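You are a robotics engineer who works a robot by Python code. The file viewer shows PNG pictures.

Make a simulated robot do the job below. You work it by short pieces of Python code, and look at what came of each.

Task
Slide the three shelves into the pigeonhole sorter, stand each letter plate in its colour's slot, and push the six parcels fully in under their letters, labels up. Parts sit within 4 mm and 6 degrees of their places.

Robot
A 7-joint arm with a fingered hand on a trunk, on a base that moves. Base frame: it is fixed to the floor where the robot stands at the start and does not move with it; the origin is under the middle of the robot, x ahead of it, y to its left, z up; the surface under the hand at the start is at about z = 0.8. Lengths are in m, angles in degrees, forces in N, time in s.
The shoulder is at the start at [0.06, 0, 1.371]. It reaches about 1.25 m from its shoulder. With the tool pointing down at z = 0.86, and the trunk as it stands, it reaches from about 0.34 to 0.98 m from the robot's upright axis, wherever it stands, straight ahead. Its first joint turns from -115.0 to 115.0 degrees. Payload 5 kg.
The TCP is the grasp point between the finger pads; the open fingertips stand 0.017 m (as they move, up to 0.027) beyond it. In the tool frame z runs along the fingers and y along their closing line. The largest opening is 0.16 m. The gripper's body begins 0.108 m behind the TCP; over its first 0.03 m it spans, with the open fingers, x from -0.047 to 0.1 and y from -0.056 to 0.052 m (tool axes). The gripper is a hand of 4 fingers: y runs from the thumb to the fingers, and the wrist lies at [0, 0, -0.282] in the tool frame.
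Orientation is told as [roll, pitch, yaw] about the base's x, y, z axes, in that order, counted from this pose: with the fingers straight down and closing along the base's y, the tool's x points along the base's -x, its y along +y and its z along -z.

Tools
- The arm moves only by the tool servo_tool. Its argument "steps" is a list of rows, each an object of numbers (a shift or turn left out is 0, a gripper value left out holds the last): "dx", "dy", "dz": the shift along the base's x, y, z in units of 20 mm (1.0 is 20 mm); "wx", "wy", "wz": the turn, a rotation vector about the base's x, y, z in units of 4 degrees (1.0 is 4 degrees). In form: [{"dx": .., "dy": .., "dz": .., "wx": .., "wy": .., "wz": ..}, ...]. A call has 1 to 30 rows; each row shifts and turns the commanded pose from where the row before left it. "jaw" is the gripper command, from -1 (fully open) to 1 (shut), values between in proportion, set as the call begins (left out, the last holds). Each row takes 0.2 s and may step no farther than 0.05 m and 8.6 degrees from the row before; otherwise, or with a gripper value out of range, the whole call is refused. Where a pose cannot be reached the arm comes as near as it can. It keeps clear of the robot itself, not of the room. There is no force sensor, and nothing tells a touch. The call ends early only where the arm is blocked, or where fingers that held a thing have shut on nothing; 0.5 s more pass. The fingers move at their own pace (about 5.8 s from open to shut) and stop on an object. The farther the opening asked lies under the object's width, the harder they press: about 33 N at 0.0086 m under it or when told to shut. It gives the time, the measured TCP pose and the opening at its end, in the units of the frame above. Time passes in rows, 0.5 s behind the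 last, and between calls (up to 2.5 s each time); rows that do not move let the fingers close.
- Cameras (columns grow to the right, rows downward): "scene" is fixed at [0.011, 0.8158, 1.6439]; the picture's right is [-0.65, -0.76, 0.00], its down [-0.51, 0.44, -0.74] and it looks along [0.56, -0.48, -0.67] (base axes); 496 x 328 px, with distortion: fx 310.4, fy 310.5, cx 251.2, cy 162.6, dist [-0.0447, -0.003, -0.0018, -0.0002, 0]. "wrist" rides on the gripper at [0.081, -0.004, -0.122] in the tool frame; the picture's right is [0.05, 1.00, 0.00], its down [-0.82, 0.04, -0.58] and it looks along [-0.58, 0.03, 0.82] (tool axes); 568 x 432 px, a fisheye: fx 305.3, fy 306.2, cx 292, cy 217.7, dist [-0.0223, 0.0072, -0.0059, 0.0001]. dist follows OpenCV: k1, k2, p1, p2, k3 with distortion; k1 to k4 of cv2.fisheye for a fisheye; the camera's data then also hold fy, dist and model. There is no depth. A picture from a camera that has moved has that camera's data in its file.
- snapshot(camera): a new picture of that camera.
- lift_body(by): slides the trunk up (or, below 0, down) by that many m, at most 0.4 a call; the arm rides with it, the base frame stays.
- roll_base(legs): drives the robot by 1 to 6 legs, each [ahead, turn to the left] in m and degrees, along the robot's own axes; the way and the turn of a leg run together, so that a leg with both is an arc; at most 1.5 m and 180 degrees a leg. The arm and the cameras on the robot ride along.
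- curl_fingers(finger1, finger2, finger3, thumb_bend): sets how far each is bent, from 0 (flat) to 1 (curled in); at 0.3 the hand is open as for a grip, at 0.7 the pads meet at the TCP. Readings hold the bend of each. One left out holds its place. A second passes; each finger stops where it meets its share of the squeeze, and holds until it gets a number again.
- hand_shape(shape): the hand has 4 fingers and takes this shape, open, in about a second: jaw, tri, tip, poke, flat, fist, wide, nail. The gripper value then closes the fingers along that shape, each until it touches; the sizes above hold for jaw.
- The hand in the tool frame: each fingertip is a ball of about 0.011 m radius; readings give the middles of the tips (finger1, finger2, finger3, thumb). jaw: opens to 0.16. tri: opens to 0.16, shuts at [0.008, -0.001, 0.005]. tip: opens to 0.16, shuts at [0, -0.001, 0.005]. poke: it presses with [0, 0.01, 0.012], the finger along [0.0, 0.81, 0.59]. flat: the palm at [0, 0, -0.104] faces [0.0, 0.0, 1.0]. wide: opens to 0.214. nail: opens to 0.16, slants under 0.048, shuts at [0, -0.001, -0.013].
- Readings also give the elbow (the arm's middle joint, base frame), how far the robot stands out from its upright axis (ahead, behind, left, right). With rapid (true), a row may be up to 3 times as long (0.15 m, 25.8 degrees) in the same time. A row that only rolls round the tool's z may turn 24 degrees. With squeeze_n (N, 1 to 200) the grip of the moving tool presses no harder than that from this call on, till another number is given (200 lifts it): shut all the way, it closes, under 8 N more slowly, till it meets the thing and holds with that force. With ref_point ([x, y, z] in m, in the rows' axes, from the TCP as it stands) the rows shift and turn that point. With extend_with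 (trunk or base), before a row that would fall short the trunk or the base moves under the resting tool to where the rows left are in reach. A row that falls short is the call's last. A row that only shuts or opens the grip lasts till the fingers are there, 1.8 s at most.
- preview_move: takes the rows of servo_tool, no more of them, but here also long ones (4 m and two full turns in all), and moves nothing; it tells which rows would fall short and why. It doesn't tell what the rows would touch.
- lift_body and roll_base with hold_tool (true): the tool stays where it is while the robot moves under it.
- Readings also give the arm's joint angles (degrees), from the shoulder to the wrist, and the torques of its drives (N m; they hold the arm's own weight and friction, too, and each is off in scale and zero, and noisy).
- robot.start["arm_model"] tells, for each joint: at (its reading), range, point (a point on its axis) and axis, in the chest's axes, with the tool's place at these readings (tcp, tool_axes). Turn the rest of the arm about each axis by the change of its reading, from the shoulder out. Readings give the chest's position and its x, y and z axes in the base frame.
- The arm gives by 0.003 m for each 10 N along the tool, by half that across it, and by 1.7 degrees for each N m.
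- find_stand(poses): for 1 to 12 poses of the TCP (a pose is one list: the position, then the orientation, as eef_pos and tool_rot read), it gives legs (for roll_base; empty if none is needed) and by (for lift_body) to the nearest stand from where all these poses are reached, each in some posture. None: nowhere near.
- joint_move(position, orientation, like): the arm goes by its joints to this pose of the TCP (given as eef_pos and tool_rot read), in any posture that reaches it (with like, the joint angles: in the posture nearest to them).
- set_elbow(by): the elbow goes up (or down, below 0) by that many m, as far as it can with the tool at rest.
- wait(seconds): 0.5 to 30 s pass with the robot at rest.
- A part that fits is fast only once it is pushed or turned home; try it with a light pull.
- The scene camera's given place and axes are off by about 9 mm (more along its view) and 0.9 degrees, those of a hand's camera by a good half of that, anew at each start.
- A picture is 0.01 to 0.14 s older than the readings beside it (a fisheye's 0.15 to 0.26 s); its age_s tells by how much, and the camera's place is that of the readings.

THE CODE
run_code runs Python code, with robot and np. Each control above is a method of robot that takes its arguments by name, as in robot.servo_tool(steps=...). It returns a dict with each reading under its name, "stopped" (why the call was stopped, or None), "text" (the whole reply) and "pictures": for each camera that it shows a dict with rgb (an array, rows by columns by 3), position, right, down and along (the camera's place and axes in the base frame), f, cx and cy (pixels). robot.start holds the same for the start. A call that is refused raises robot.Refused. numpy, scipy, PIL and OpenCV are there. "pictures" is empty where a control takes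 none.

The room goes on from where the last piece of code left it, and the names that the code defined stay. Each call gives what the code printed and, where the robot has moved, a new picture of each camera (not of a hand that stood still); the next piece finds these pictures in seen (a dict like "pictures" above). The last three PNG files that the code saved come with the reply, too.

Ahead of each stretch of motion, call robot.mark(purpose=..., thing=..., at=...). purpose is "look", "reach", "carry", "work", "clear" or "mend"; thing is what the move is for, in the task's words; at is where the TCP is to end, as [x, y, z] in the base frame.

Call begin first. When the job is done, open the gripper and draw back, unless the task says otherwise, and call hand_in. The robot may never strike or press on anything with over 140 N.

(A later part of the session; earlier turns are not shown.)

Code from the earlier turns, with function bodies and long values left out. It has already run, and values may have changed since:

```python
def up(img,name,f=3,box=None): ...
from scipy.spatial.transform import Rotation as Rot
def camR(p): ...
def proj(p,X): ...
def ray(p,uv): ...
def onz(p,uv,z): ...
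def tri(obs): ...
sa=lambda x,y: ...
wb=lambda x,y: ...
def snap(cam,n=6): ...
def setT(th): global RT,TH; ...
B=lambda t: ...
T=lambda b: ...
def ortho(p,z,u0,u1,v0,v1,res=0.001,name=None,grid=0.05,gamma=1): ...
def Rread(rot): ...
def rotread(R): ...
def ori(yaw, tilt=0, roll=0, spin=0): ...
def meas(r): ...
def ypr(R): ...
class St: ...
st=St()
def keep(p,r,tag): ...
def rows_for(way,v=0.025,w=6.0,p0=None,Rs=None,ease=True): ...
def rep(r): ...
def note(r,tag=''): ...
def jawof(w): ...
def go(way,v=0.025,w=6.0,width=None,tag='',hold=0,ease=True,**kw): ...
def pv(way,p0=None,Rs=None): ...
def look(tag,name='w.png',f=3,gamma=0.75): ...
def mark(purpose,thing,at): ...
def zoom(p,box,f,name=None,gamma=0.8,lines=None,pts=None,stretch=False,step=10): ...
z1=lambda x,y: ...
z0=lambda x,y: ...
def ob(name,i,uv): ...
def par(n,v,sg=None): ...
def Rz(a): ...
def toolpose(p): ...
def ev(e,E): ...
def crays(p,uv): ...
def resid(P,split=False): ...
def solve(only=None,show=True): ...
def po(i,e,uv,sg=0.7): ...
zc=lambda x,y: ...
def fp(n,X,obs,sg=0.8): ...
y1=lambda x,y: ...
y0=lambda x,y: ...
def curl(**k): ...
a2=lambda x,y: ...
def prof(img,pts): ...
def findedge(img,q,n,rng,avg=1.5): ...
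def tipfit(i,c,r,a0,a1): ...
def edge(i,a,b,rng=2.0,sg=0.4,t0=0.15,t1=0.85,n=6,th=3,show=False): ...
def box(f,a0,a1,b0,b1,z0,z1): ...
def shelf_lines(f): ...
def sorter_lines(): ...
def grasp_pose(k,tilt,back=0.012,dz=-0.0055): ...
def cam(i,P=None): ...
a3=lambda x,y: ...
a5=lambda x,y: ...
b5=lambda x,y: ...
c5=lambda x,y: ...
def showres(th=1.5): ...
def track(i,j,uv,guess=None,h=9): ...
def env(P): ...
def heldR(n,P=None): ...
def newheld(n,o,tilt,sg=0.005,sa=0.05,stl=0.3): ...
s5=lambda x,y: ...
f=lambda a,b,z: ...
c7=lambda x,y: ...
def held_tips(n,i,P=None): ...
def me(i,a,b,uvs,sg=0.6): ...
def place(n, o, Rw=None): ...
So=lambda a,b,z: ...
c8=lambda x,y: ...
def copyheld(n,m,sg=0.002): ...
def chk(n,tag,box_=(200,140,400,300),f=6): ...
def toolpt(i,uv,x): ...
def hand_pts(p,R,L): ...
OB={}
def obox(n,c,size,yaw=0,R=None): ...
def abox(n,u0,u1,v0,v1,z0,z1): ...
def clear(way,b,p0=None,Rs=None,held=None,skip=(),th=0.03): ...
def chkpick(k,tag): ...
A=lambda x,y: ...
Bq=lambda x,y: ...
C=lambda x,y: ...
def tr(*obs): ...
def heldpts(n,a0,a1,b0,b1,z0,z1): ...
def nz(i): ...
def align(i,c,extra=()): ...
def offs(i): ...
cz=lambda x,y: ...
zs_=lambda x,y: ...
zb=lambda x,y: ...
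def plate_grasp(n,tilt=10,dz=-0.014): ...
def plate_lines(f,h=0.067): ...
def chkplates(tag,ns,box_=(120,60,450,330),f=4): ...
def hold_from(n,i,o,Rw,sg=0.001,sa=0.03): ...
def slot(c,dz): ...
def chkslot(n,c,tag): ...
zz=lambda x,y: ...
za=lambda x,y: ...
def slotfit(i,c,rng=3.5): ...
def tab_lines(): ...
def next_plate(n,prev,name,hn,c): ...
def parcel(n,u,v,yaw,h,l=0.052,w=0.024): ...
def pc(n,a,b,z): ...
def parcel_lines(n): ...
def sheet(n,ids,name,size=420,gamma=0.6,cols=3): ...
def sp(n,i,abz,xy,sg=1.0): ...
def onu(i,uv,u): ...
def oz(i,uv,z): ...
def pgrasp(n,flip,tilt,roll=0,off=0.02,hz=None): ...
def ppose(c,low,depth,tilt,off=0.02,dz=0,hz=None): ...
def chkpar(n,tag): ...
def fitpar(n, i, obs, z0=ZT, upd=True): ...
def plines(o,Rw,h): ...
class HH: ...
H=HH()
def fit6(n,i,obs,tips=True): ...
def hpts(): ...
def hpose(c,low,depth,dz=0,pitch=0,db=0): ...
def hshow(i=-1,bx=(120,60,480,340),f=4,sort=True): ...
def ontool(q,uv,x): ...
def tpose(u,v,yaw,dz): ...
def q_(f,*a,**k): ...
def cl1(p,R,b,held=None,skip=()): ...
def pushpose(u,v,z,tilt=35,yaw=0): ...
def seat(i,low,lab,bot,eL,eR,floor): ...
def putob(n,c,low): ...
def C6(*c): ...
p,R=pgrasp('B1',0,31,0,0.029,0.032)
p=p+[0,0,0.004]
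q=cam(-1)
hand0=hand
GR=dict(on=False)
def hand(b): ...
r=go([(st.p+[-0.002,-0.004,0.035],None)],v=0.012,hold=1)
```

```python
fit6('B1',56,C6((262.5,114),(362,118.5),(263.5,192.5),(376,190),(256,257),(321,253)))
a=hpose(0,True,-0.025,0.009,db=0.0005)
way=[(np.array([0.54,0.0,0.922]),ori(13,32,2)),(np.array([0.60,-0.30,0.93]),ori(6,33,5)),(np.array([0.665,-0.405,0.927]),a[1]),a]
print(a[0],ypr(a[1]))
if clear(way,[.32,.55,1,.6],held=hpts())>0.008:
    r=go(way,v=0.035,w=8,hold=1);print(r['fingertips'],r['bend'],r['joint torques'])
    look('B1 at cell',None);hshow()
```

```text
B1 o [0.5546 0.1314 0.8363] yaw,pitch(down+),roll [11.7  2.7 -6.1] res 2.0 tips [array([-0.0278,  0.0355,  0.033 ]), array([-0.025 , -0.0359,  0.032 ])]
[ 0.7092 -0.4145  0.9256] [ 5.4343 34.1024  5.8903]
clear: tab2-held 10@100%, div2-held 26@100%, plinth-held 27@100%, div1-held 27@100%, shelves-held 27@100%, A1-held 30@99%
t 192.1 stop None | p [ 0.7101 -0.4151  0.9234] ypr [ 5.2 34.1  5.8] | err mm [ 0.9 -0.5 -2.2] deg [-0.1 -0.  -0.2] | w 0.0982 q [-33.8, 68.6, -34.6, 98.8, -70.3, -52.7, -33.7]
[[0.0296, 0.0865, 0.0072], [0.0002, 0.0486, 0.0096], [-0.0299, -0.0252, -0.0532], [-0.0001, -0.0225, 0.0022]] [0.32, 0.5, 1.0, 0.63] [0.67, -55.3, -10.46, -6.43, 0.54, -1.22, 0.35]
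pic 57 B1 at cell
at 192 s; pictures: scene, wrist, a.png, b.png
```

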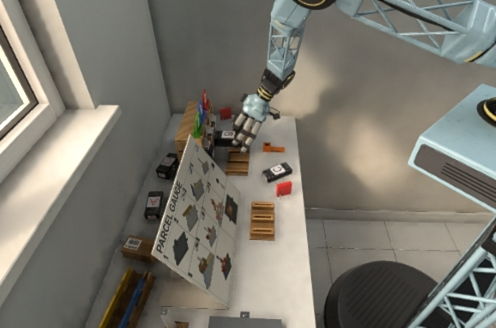

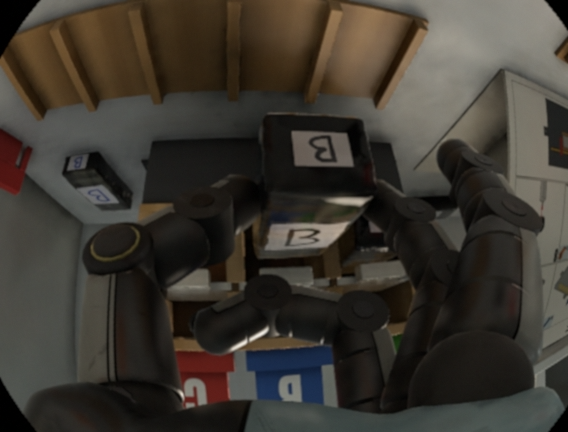

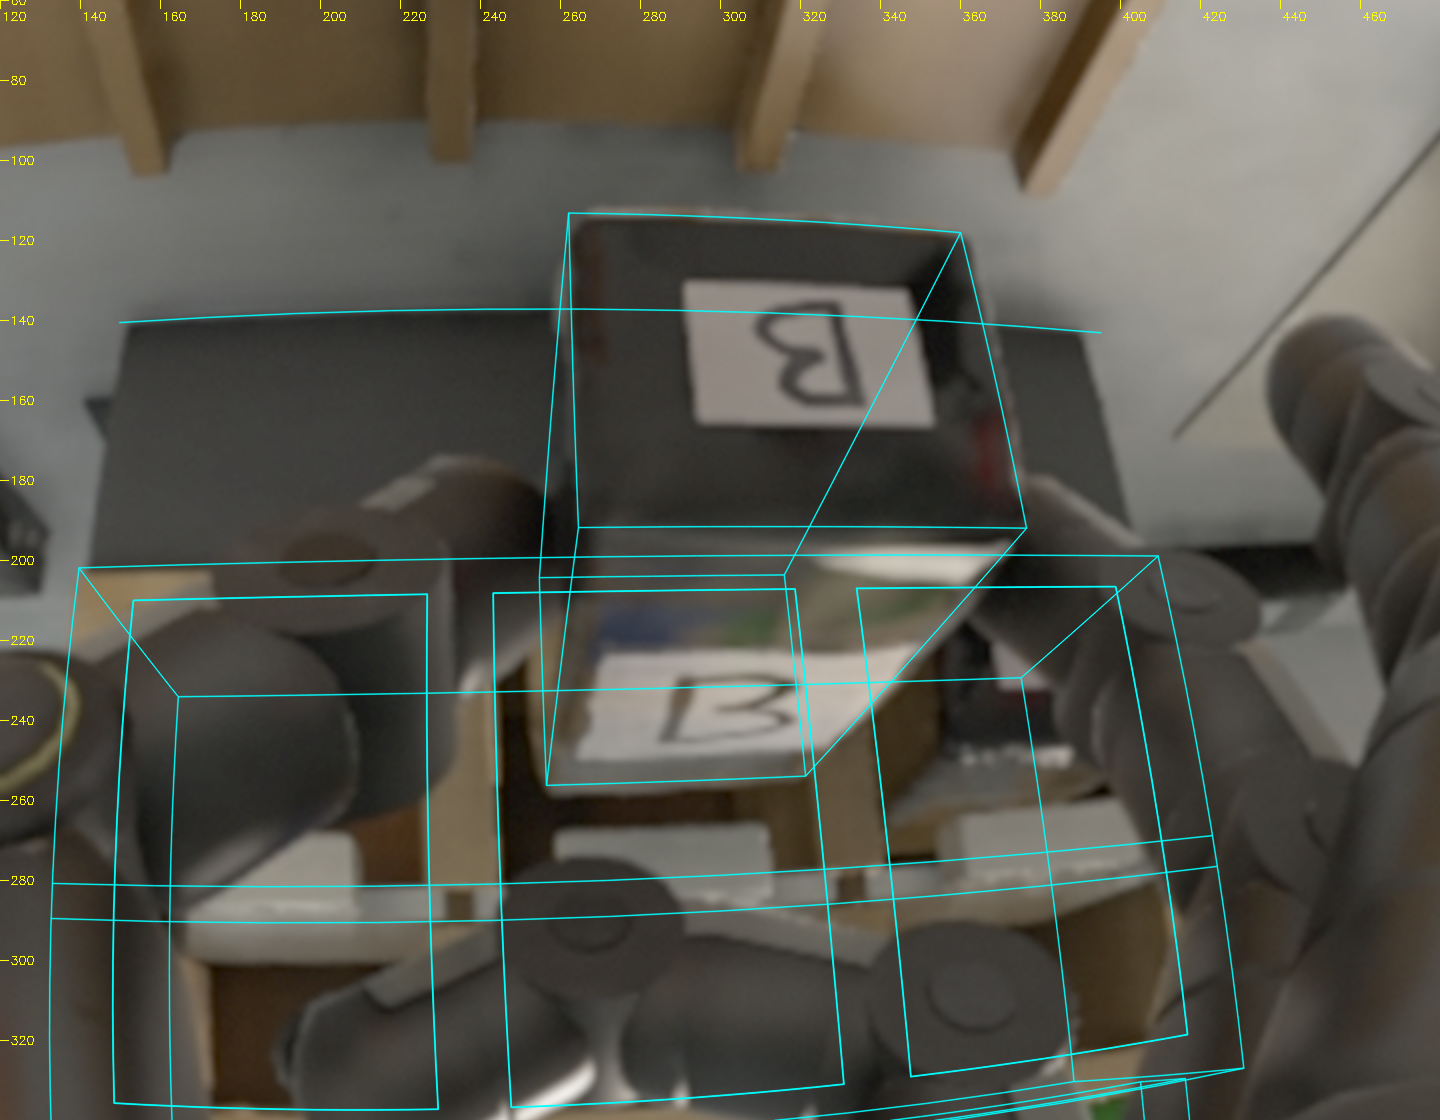

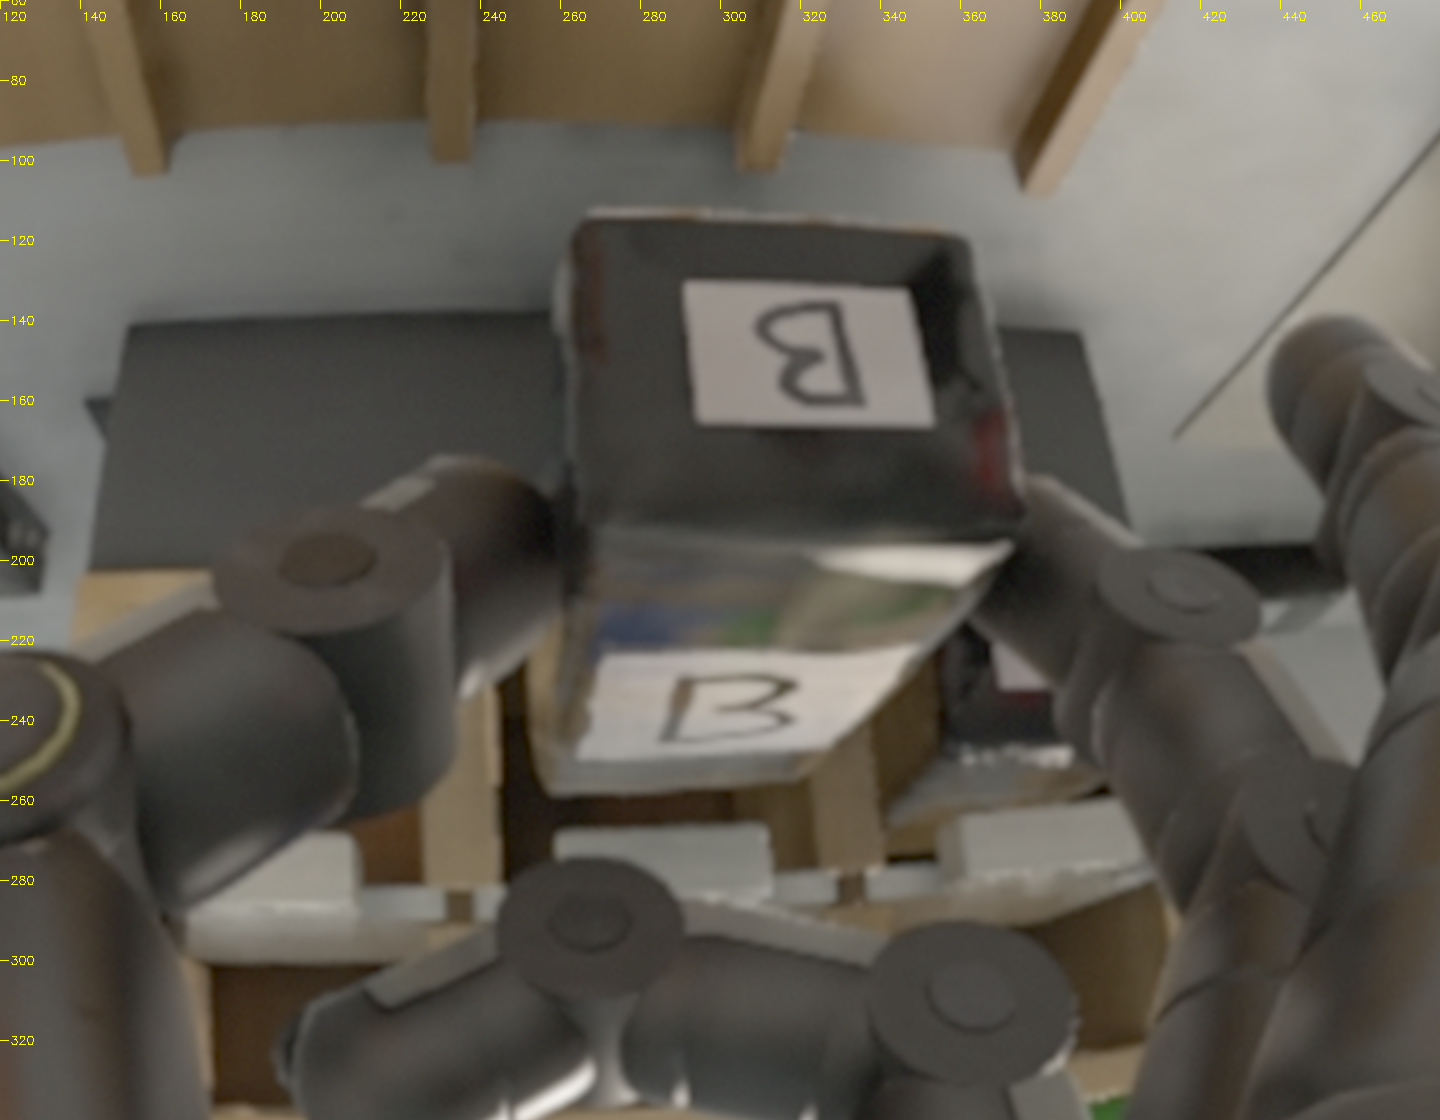

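```python
b1=hpose(0,True,0.048,0.008,db=0.0);b2=hpose(0,True,0.0615,0.003,db=0.0)
clear([b2],[.32,.56,1,.61],p0=b1[0],Rs=b1[1],th=0.012)
r=go([b1,b2],v=0.012,hold=1);print(r['fingertips'],r['bend'],r['joint torques'])
look('B1 part in',None);hshow()
def hwhere():
    q=cam(-1);o=q['tp']+q['tR']@H.t;print('parcel',o,np.degrees(Rot.from_matrix(q['tR']@H.R).as_euler('ZYX')),'tips',[q['tp']+q['tR']@t for t in q['tips'][[1,3]]])
hwhere()
```

```text
clear: tab3-th.1.8 1@100%, div1-th.3.0 2@100%, div2-f2.3.0 5@100%, tab2-f3.2.0 6@100%, A1-f2.3.0 6@100%, shelves-f3.2.0 11@100%
t 194.3 stop None | p [ 0.7962 -0.4153  0.9181] ypr [ 5.2 34.1  5.8] | err mm [ 0.5 -0.3 -1.5] deg [-0.1 -0.  -0.2] | w 0.0981 q [-34.5, 72.1, -33.6, 86.5, -75.2, -48.6, -22.1]
[[0.0296, 0.0865, 0.0072], [0.0002, 0.0486, 0.0096], [-0.0299, -0.0252, -0.0532], [-0.0001, -0.0225, 0.0022]] [0.32, 0.5, 1.0, 0.63] [0.36, -56.22, -9.42, -8.63, 0.56, -0.82, 0.27]
pic 58 B1 part in
parcel [ 0.8243 -0.4011  0.8824] [-0.1876 -0.0006 -0.1499] tips [array([ 0.7966, -0.3655,  0.9154]), array([ 0.7992, -0.4369,  0.9145])]
at 194 s; pictures: scene, wrist, a.png, b.png
```

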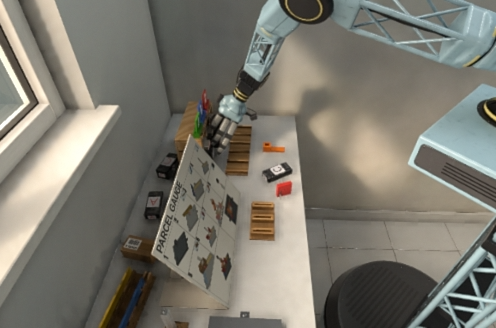

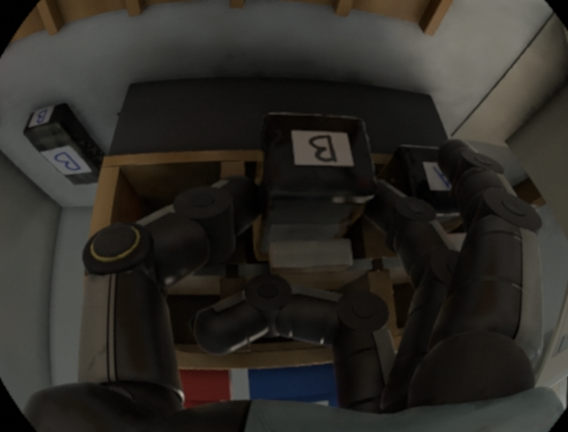

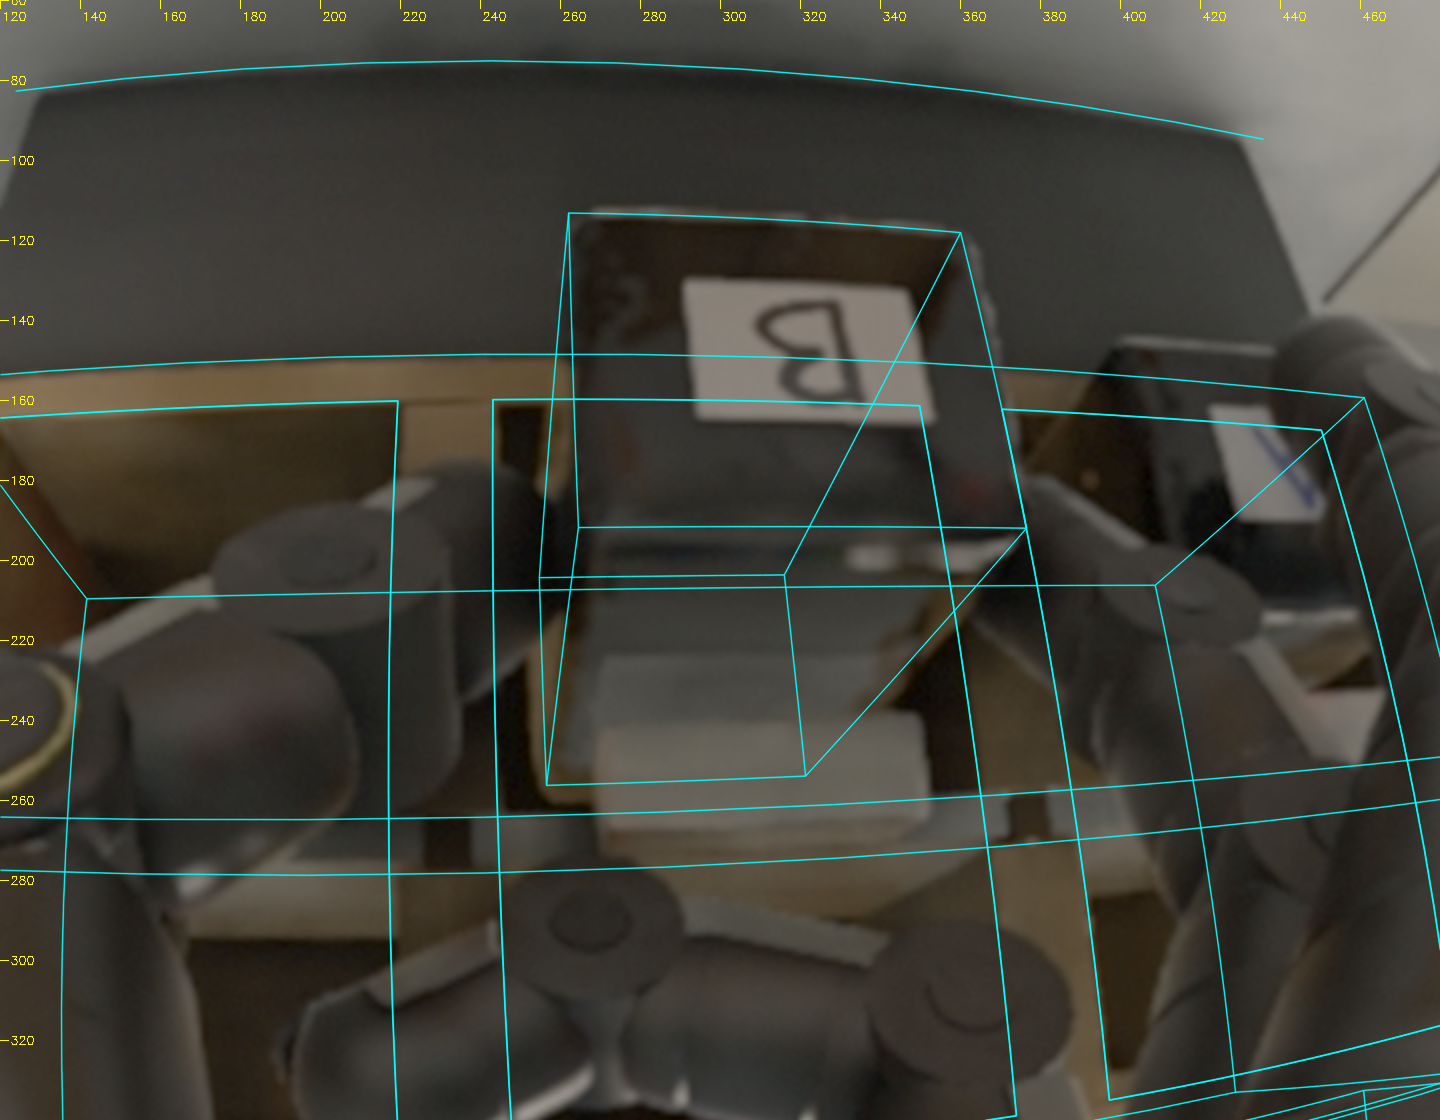

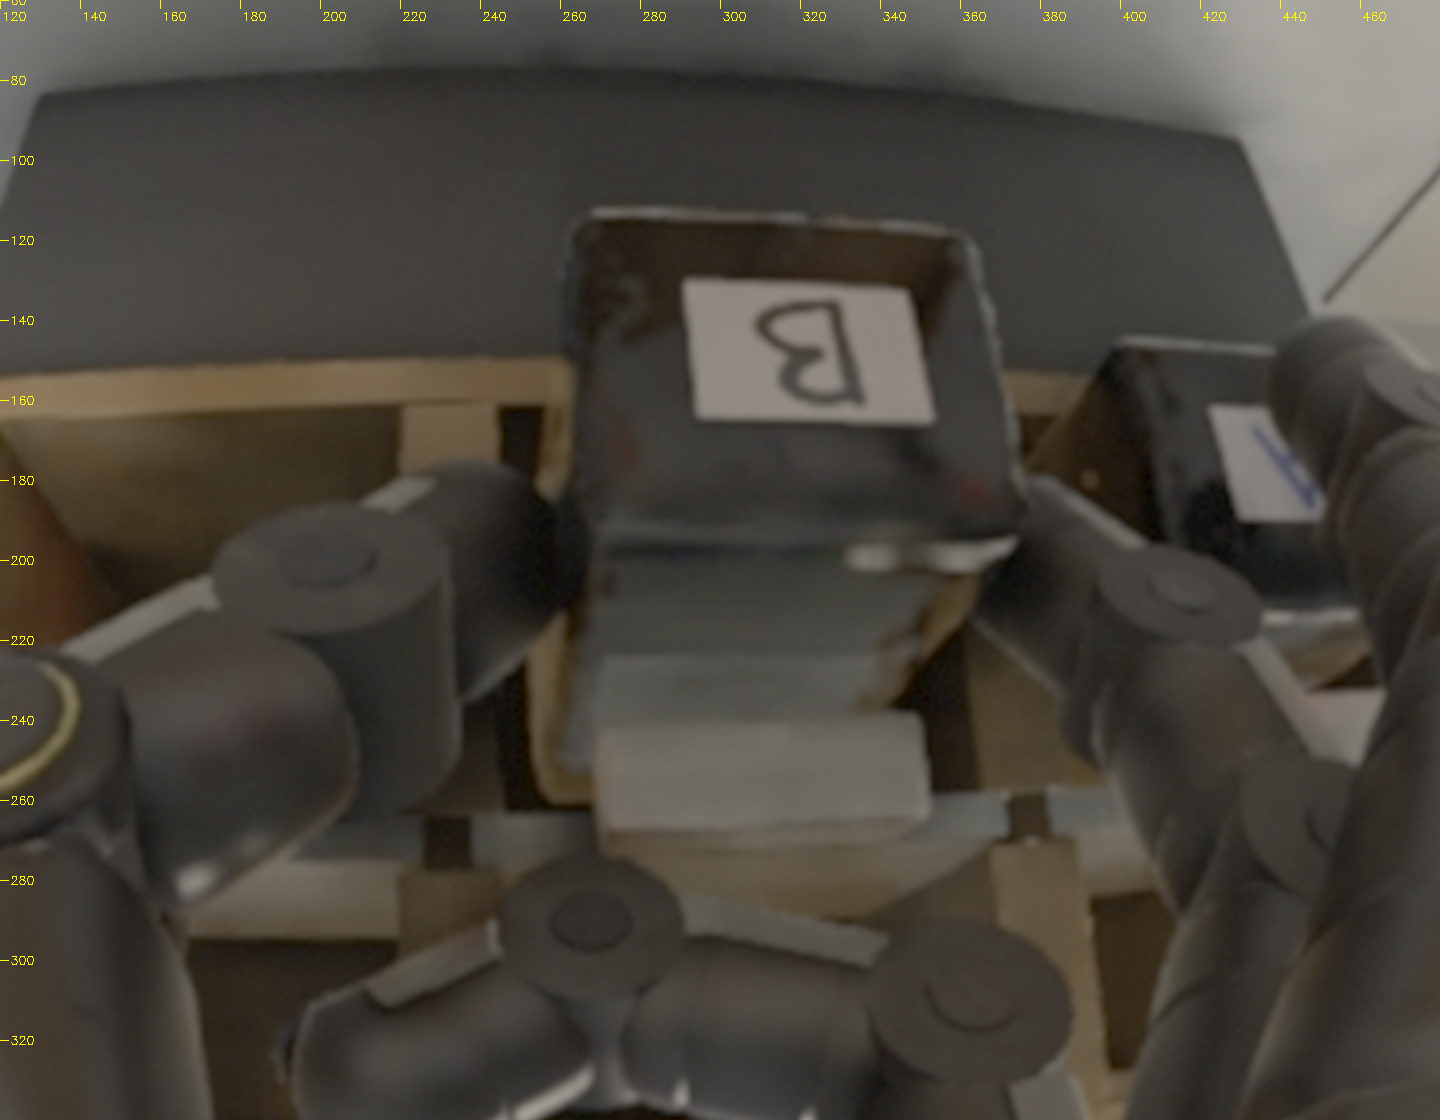

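```python
mark('clear','tall parcel B',st.p+[-0.05,0.013,-0.01])
curl(finger2=0.485,thumb_bend=0.605)
look('B1 released',None);hshow();hwhere()
```

```text
t 195.5 stop None | p [ 0.7955 -0.4171  0.9174] ypr [ 5.2 34.3  5.9] | err mm [-0.3 -2.1 -2.2] deg [ 0.  -0.2 -0.3] | w 0.1107 q [-34.3, 72.2, -33.5, 86.4, -75.0, -48.7, -22.2]
  tips [[0.0296, 0.0865, 0.0072], [0.0001, 0.0525, 0.0098], [-0.0299, -0.0252, -0.0532], [0.0002, -0.0352, 0.0021]] bend [0.32, 0.48, 1.0, 0.57]
pic 59 B1 released
parcel [ 0.8239 -0.4025  0.8816] [-0.2084 -0.1589  0.0045] tips [array([ 0.796 , -0.363 ,  0.9148]), array([ 0.7996, -0.451 ,  0.9121])]
at 196 s; pictures: scene, wrist, a.png, b.png
```

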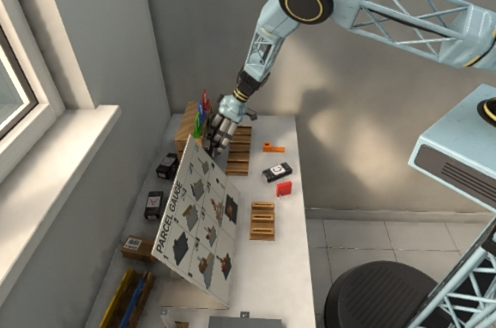

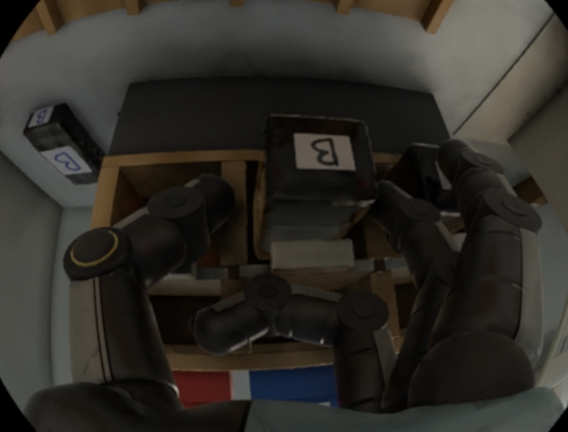

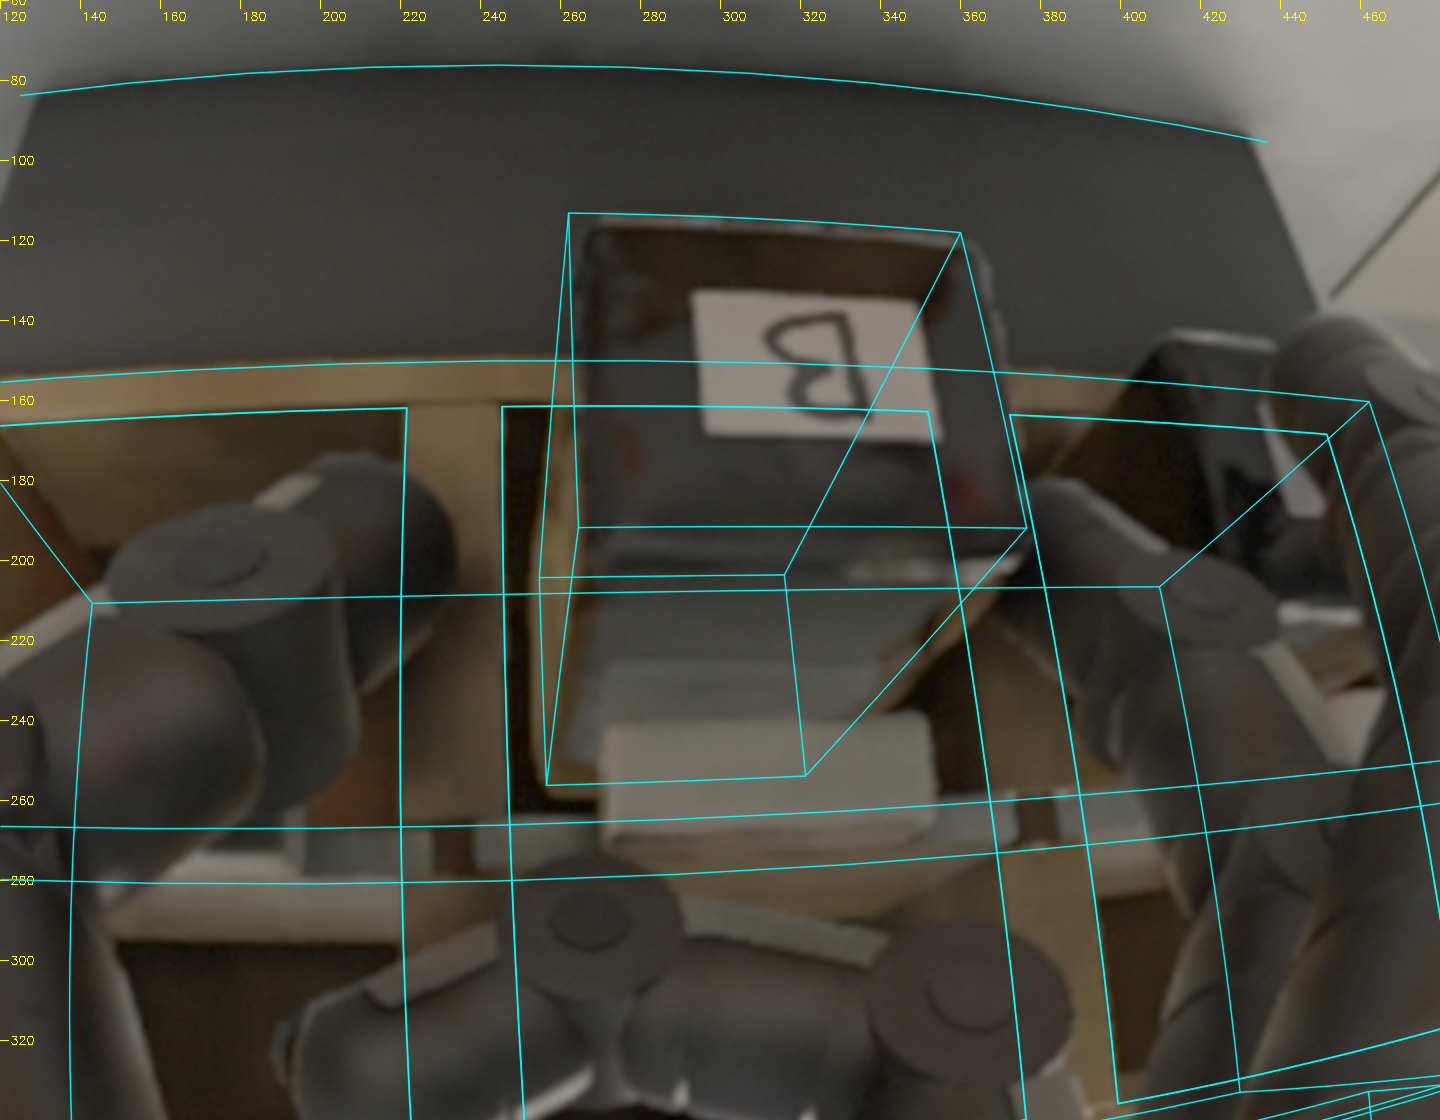

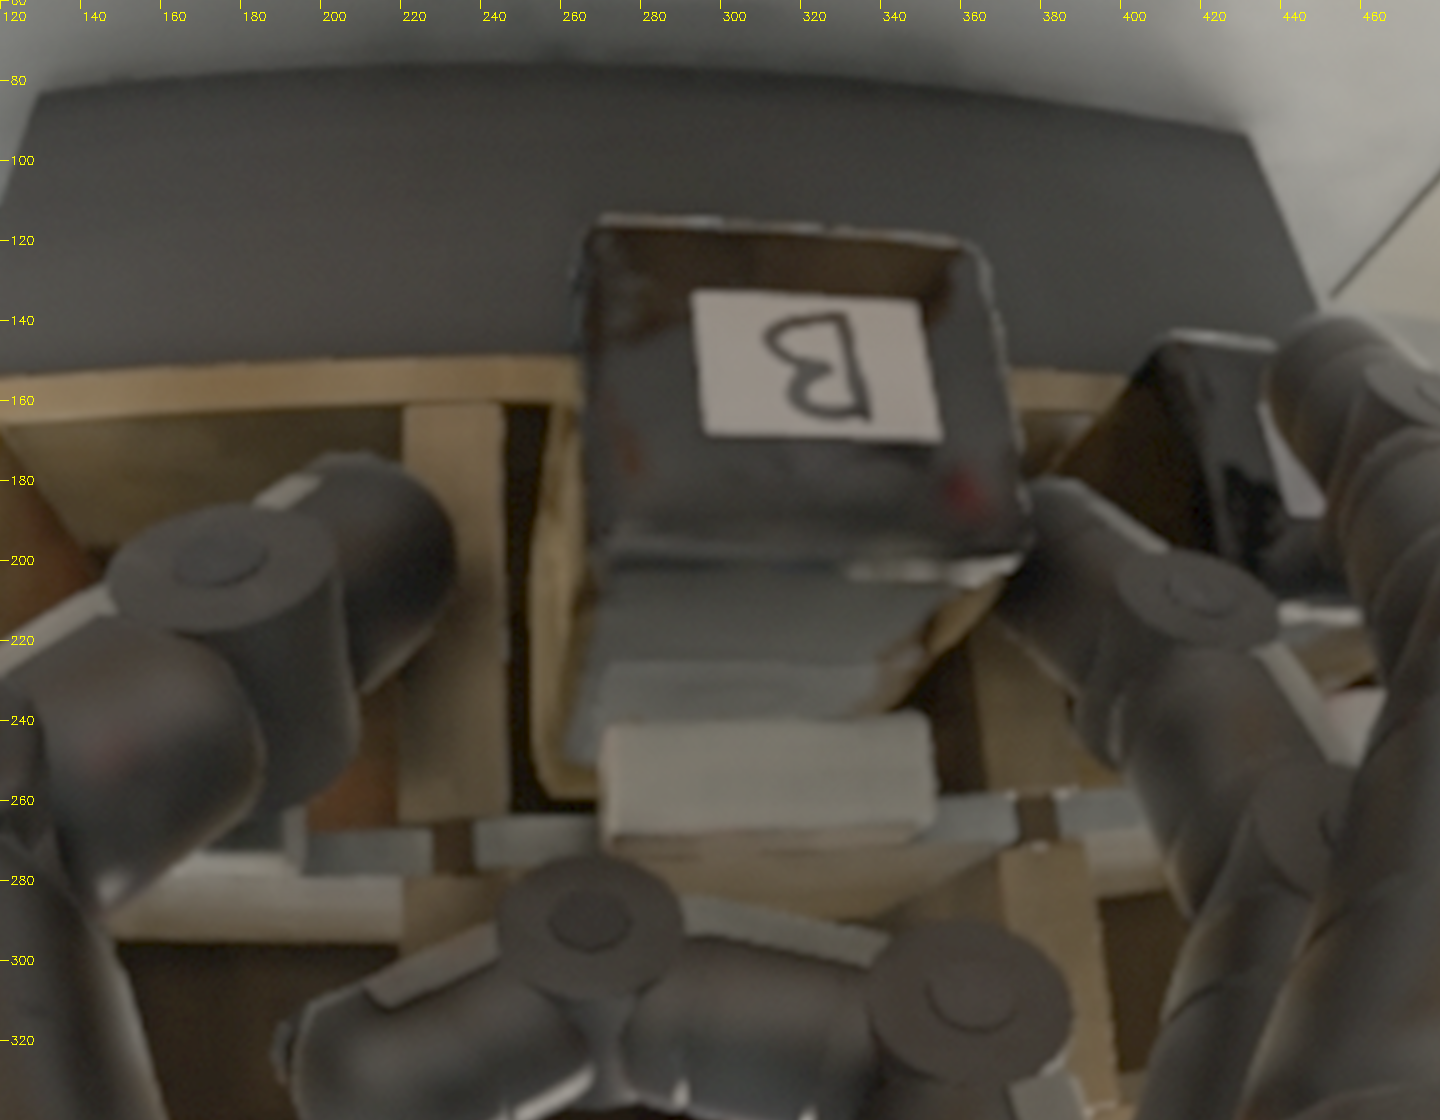

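```python
GR['on']=False
e=pushpose(0.746,-0.400,0.8804+0.026)
r=go([(st.p+[-0.012,0.002,0.001],None),(st.p+[-0.042,0.005,-0.002],None),e],v=0.014,hold=1)
look('behind B1 open',None);zoom(cam(-1),(200,140,460,320),5,'b.png',0.55,step=10)
curl(finger2=0.67,thumb_bend=0.68)
look('behind B1',None);zoom(cam(-1),(200,140,460,320),5,'a.png',0.55,lines=sorter_lines(),step=10)
```

```text
t 197.3 stop None | p [ 0.7436 -0.4004  0.9074] ypr [-0.1 34.9  0. ] | err mm [ 0.5 -0.4 -3.1] deg [ 0.   0.1 -0.1] | w 0.1095 q [-38.7, 69.8, -33.8, 99.3, -58.5, -44.8, -37.0]
pic 60 behind B1 open
t 198.4 stop None | p [ 0.7436 -0.4001  0.9075] ypr [-0.1 34.9  0. ] | err mm [ 0.5 -0.1 -3. ] deg [ 0.   0.1 -0.1] | w 0.0936 q [-38.7, 69.8, -33.8, 99.3, -58.5, -44.8, -37.0]
  tips [[0.0296, 0.0865, 0.0072], [0.0001, 0.0192, 0.008], [-0.0299, -0.0252, -0.0532], [0.0004, -0.0165, 0.004]] bend [0.32, 0.66, 1.0, 0.68]
pic 61 behind B1
at 198 s; pictures: scene, wrist, b.png, a.png
```

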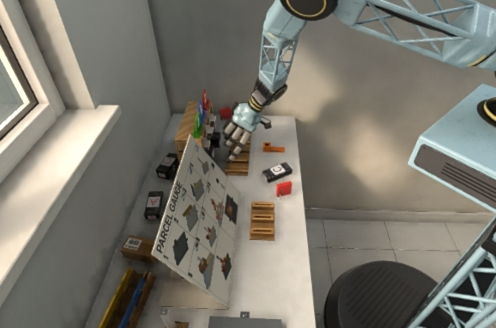

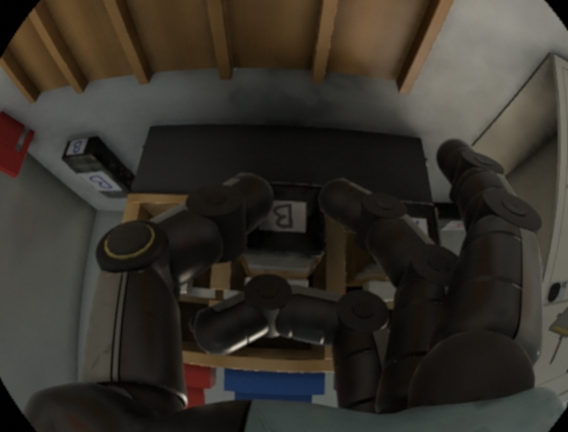

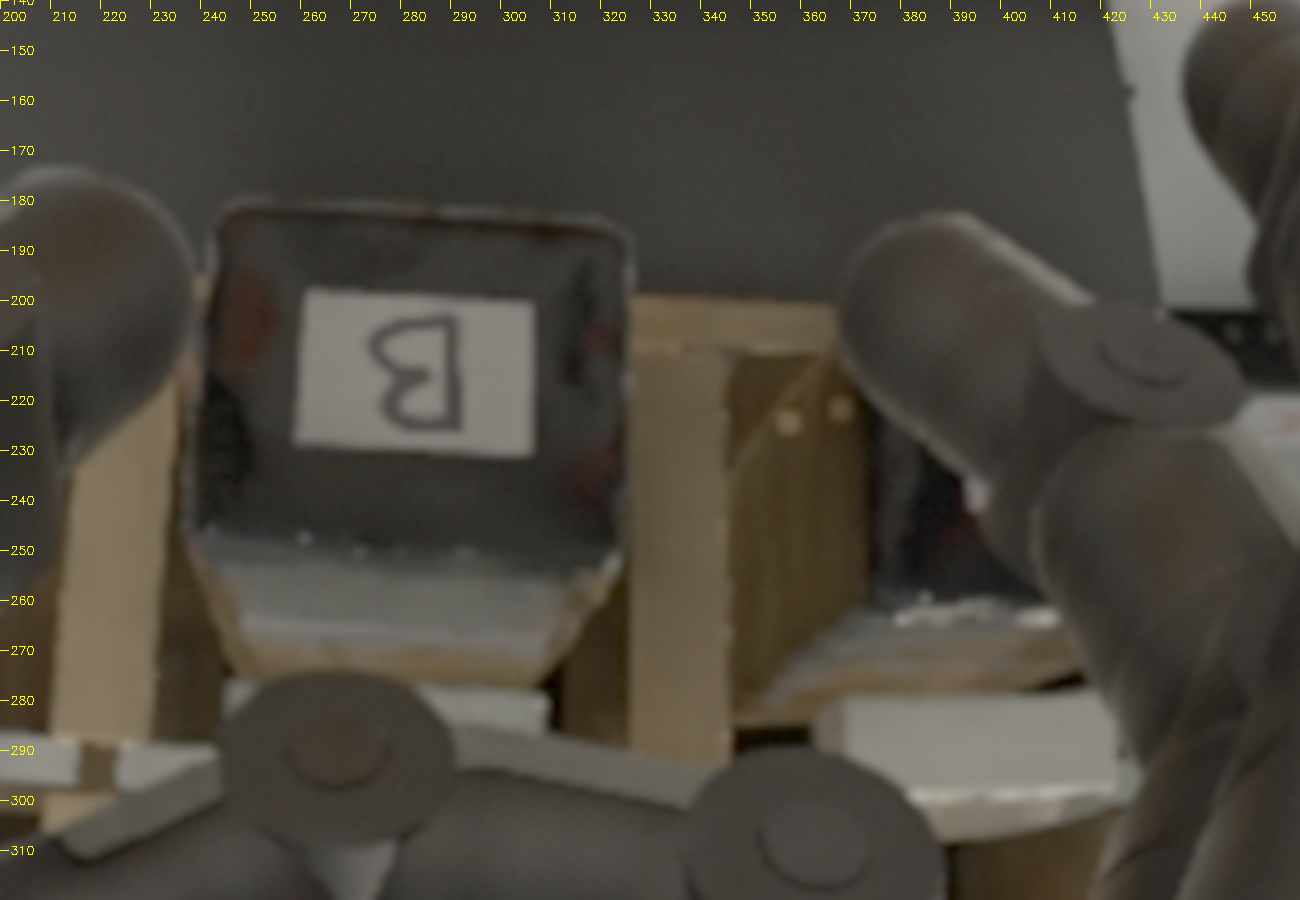

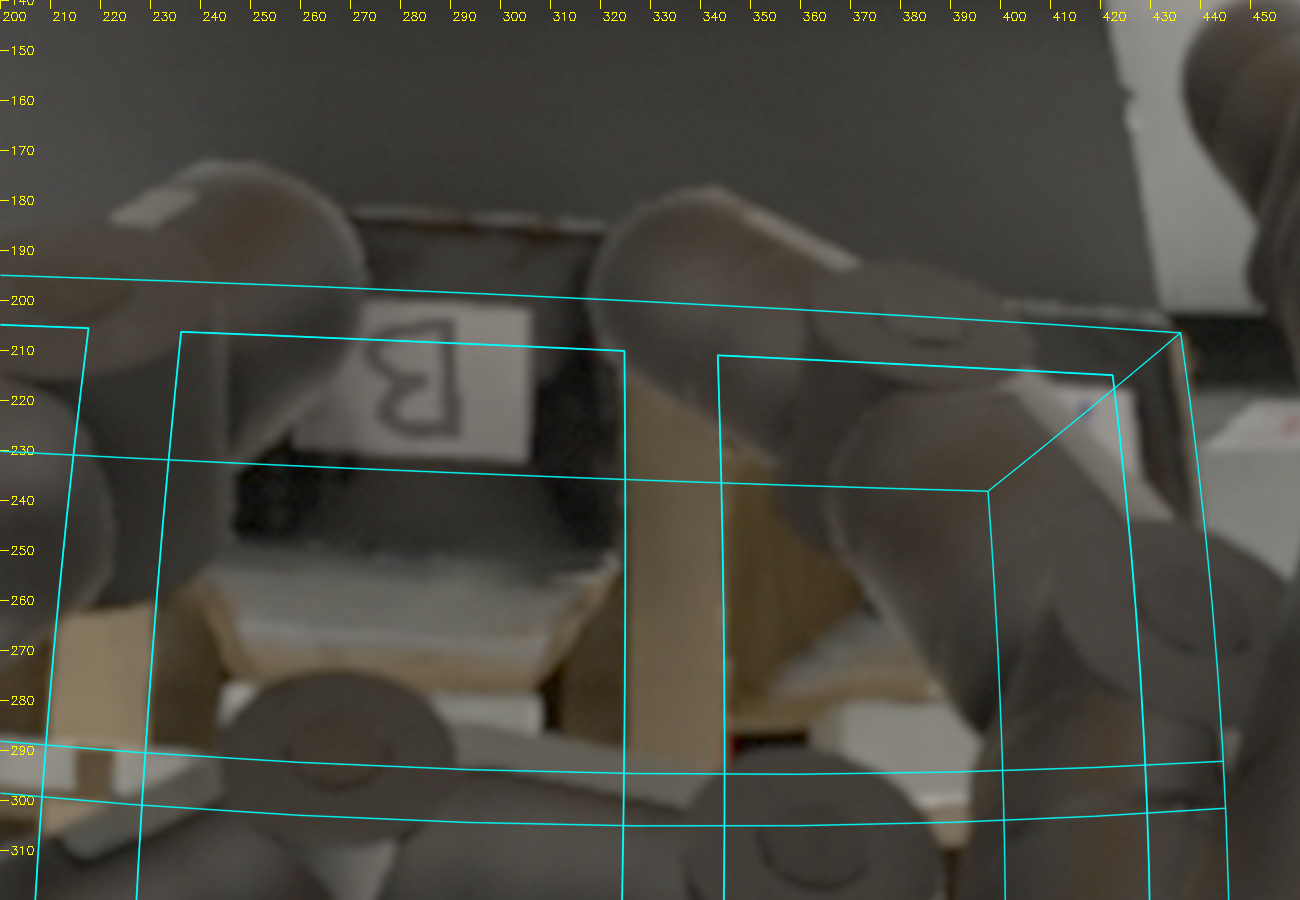

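```python
b=oz(60,(284,182),0.8805);l=onu(60,(283,214.5),b[0]);c=(onu(60,(236,214),.816)+onu(60,(325.5,218),.816))/2;print(b,l,c,l[1]-c[1])
dv=float(l[1]-c[1])
e=pushpose(0.780,-0.400-dv,0.9064)
mark('work','tall parcel B',e[0])
r=go([pushpose(0.755,-0.400,0.9064),pushpose(0.775,-0.400-dv,0.9064),e],v=0.007,hold=1);print(r['fingertips'],r['joint torques'])
look('B1 pushed',None);zoom(cam(-1),(200,140,480,320),5,'a.png',0.55,lines=sorter_lines(),step=10)
print(oz(60,(347,232),.8805),oz(60,(366,211),.8805),oz(61,(401,200),.8805),oz(61,(430,202),.8805),oz(59,(412,143),.8805),oz(58,(400,145),.8805))
```

```text
[ 0.7727 -0.3995  0.8805] [ 0.7727 -0.3992  0.9015] [ 0.816  -0.4008  0.8865] 0.0016349582041444988
t 200.3 stop None | p [ 0.7716 -0.4034  0.9074] ypr [-0.5 34.5  0.2] | err mm [-5.6 -1.7 -3.1] deg [ 0.2  0.5 -0.5] | w 0.0921 q [-38.5, 70.4, -33.1, 95.0, -61.6, -42.1, -32.4]
[[0.0296, 0.0865, 0.0072], [-0.0002, 0.0158, 0.007], [-0.0299, -0.0252, -0.0532], [-0.0002, -0.016, 0.0045]] [-4.41, -60.86, -7.7, -15.31, 1.69, -2.15, 0.14]
pic 62 B1 pushed
[ 0.8663 -0.3405  0.8805] [ 0.8134 -0.3372  0.8805] [ 0.79   -0.3174  0.8805] [ 0.79   -0.2939  0.8805] [ 0.7897 -0.3375  0.8805] [ 0.7944 -0.3423  0.8805]
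at 200 s; pictures: scene, wrist, a.png
```

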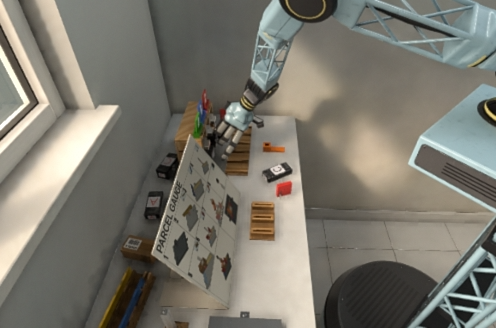

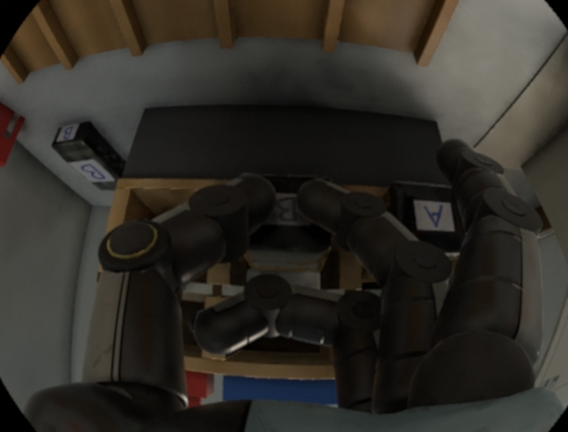

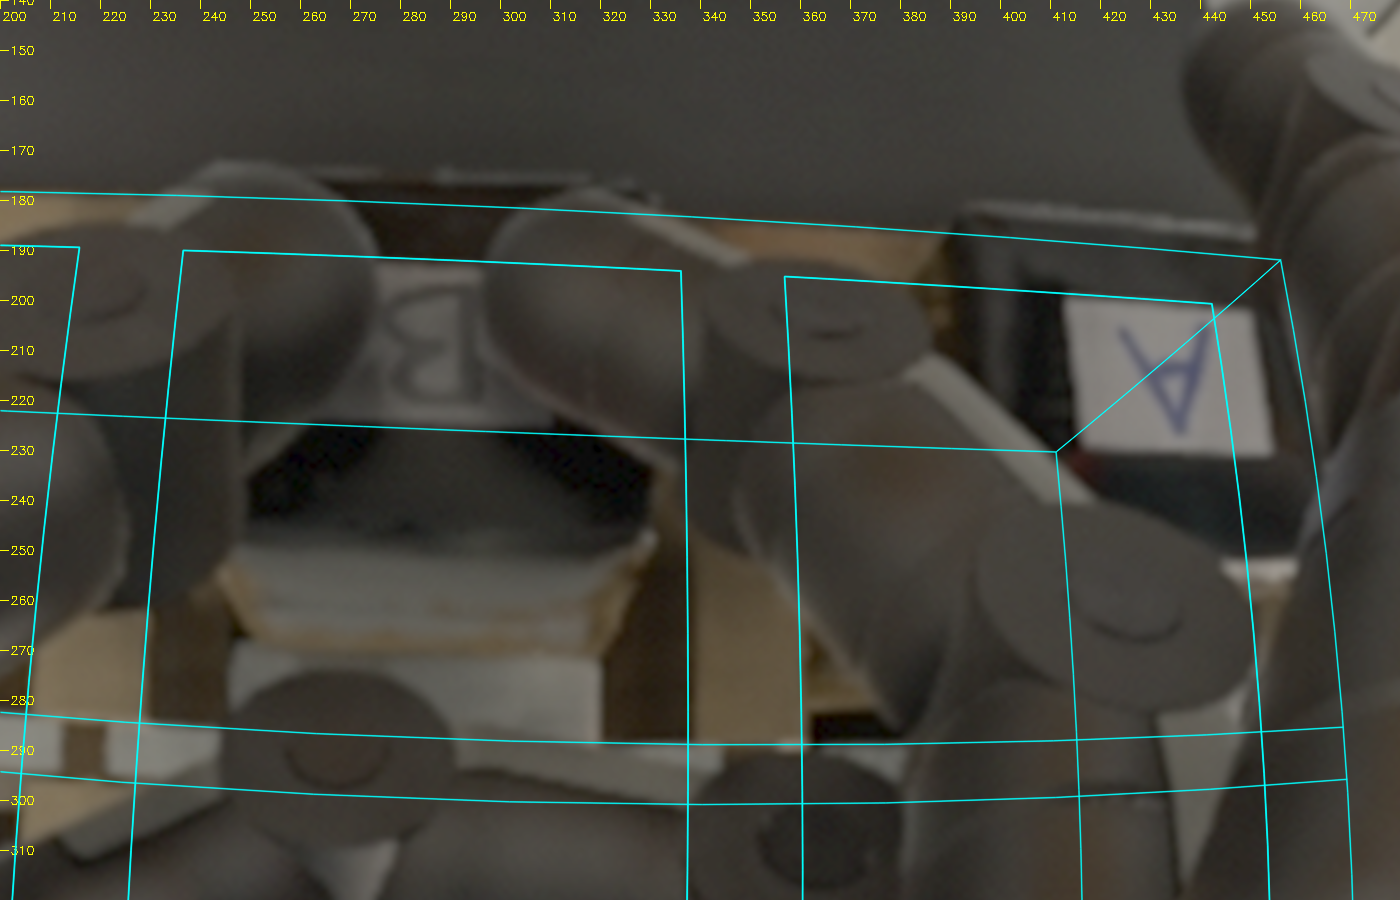

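```python
print(oz(62,(423,183.5),0.8805),oz(62,(433.3,215.8),0.8805+0.0212),onu(62,(433.3,215.8),0.7915),onu(62,(361,275),0.816),onu(62,(338,275),0.816))
print(oz(62,(290,175),0.8805),onu(62,(286,209),0.7915))
zoom(cam(60),(335,190,445,300),10,'a.png',0.55,step=10,stretch=True)
```

```text
[ 0.7925 -0.3151  0.8805] [ 0.7936 -0.3104  0.9017] [ 0.7915 -0.3116  0.9026] [ 0.816  -0.3532  0.934 ] [ 0.816  -0.3677  0.9342]
[ 0.7926 -0.3993  0.8805] [ 0.7915 -0.4009  0.9025]
at 200 s; pictures: a.png
```

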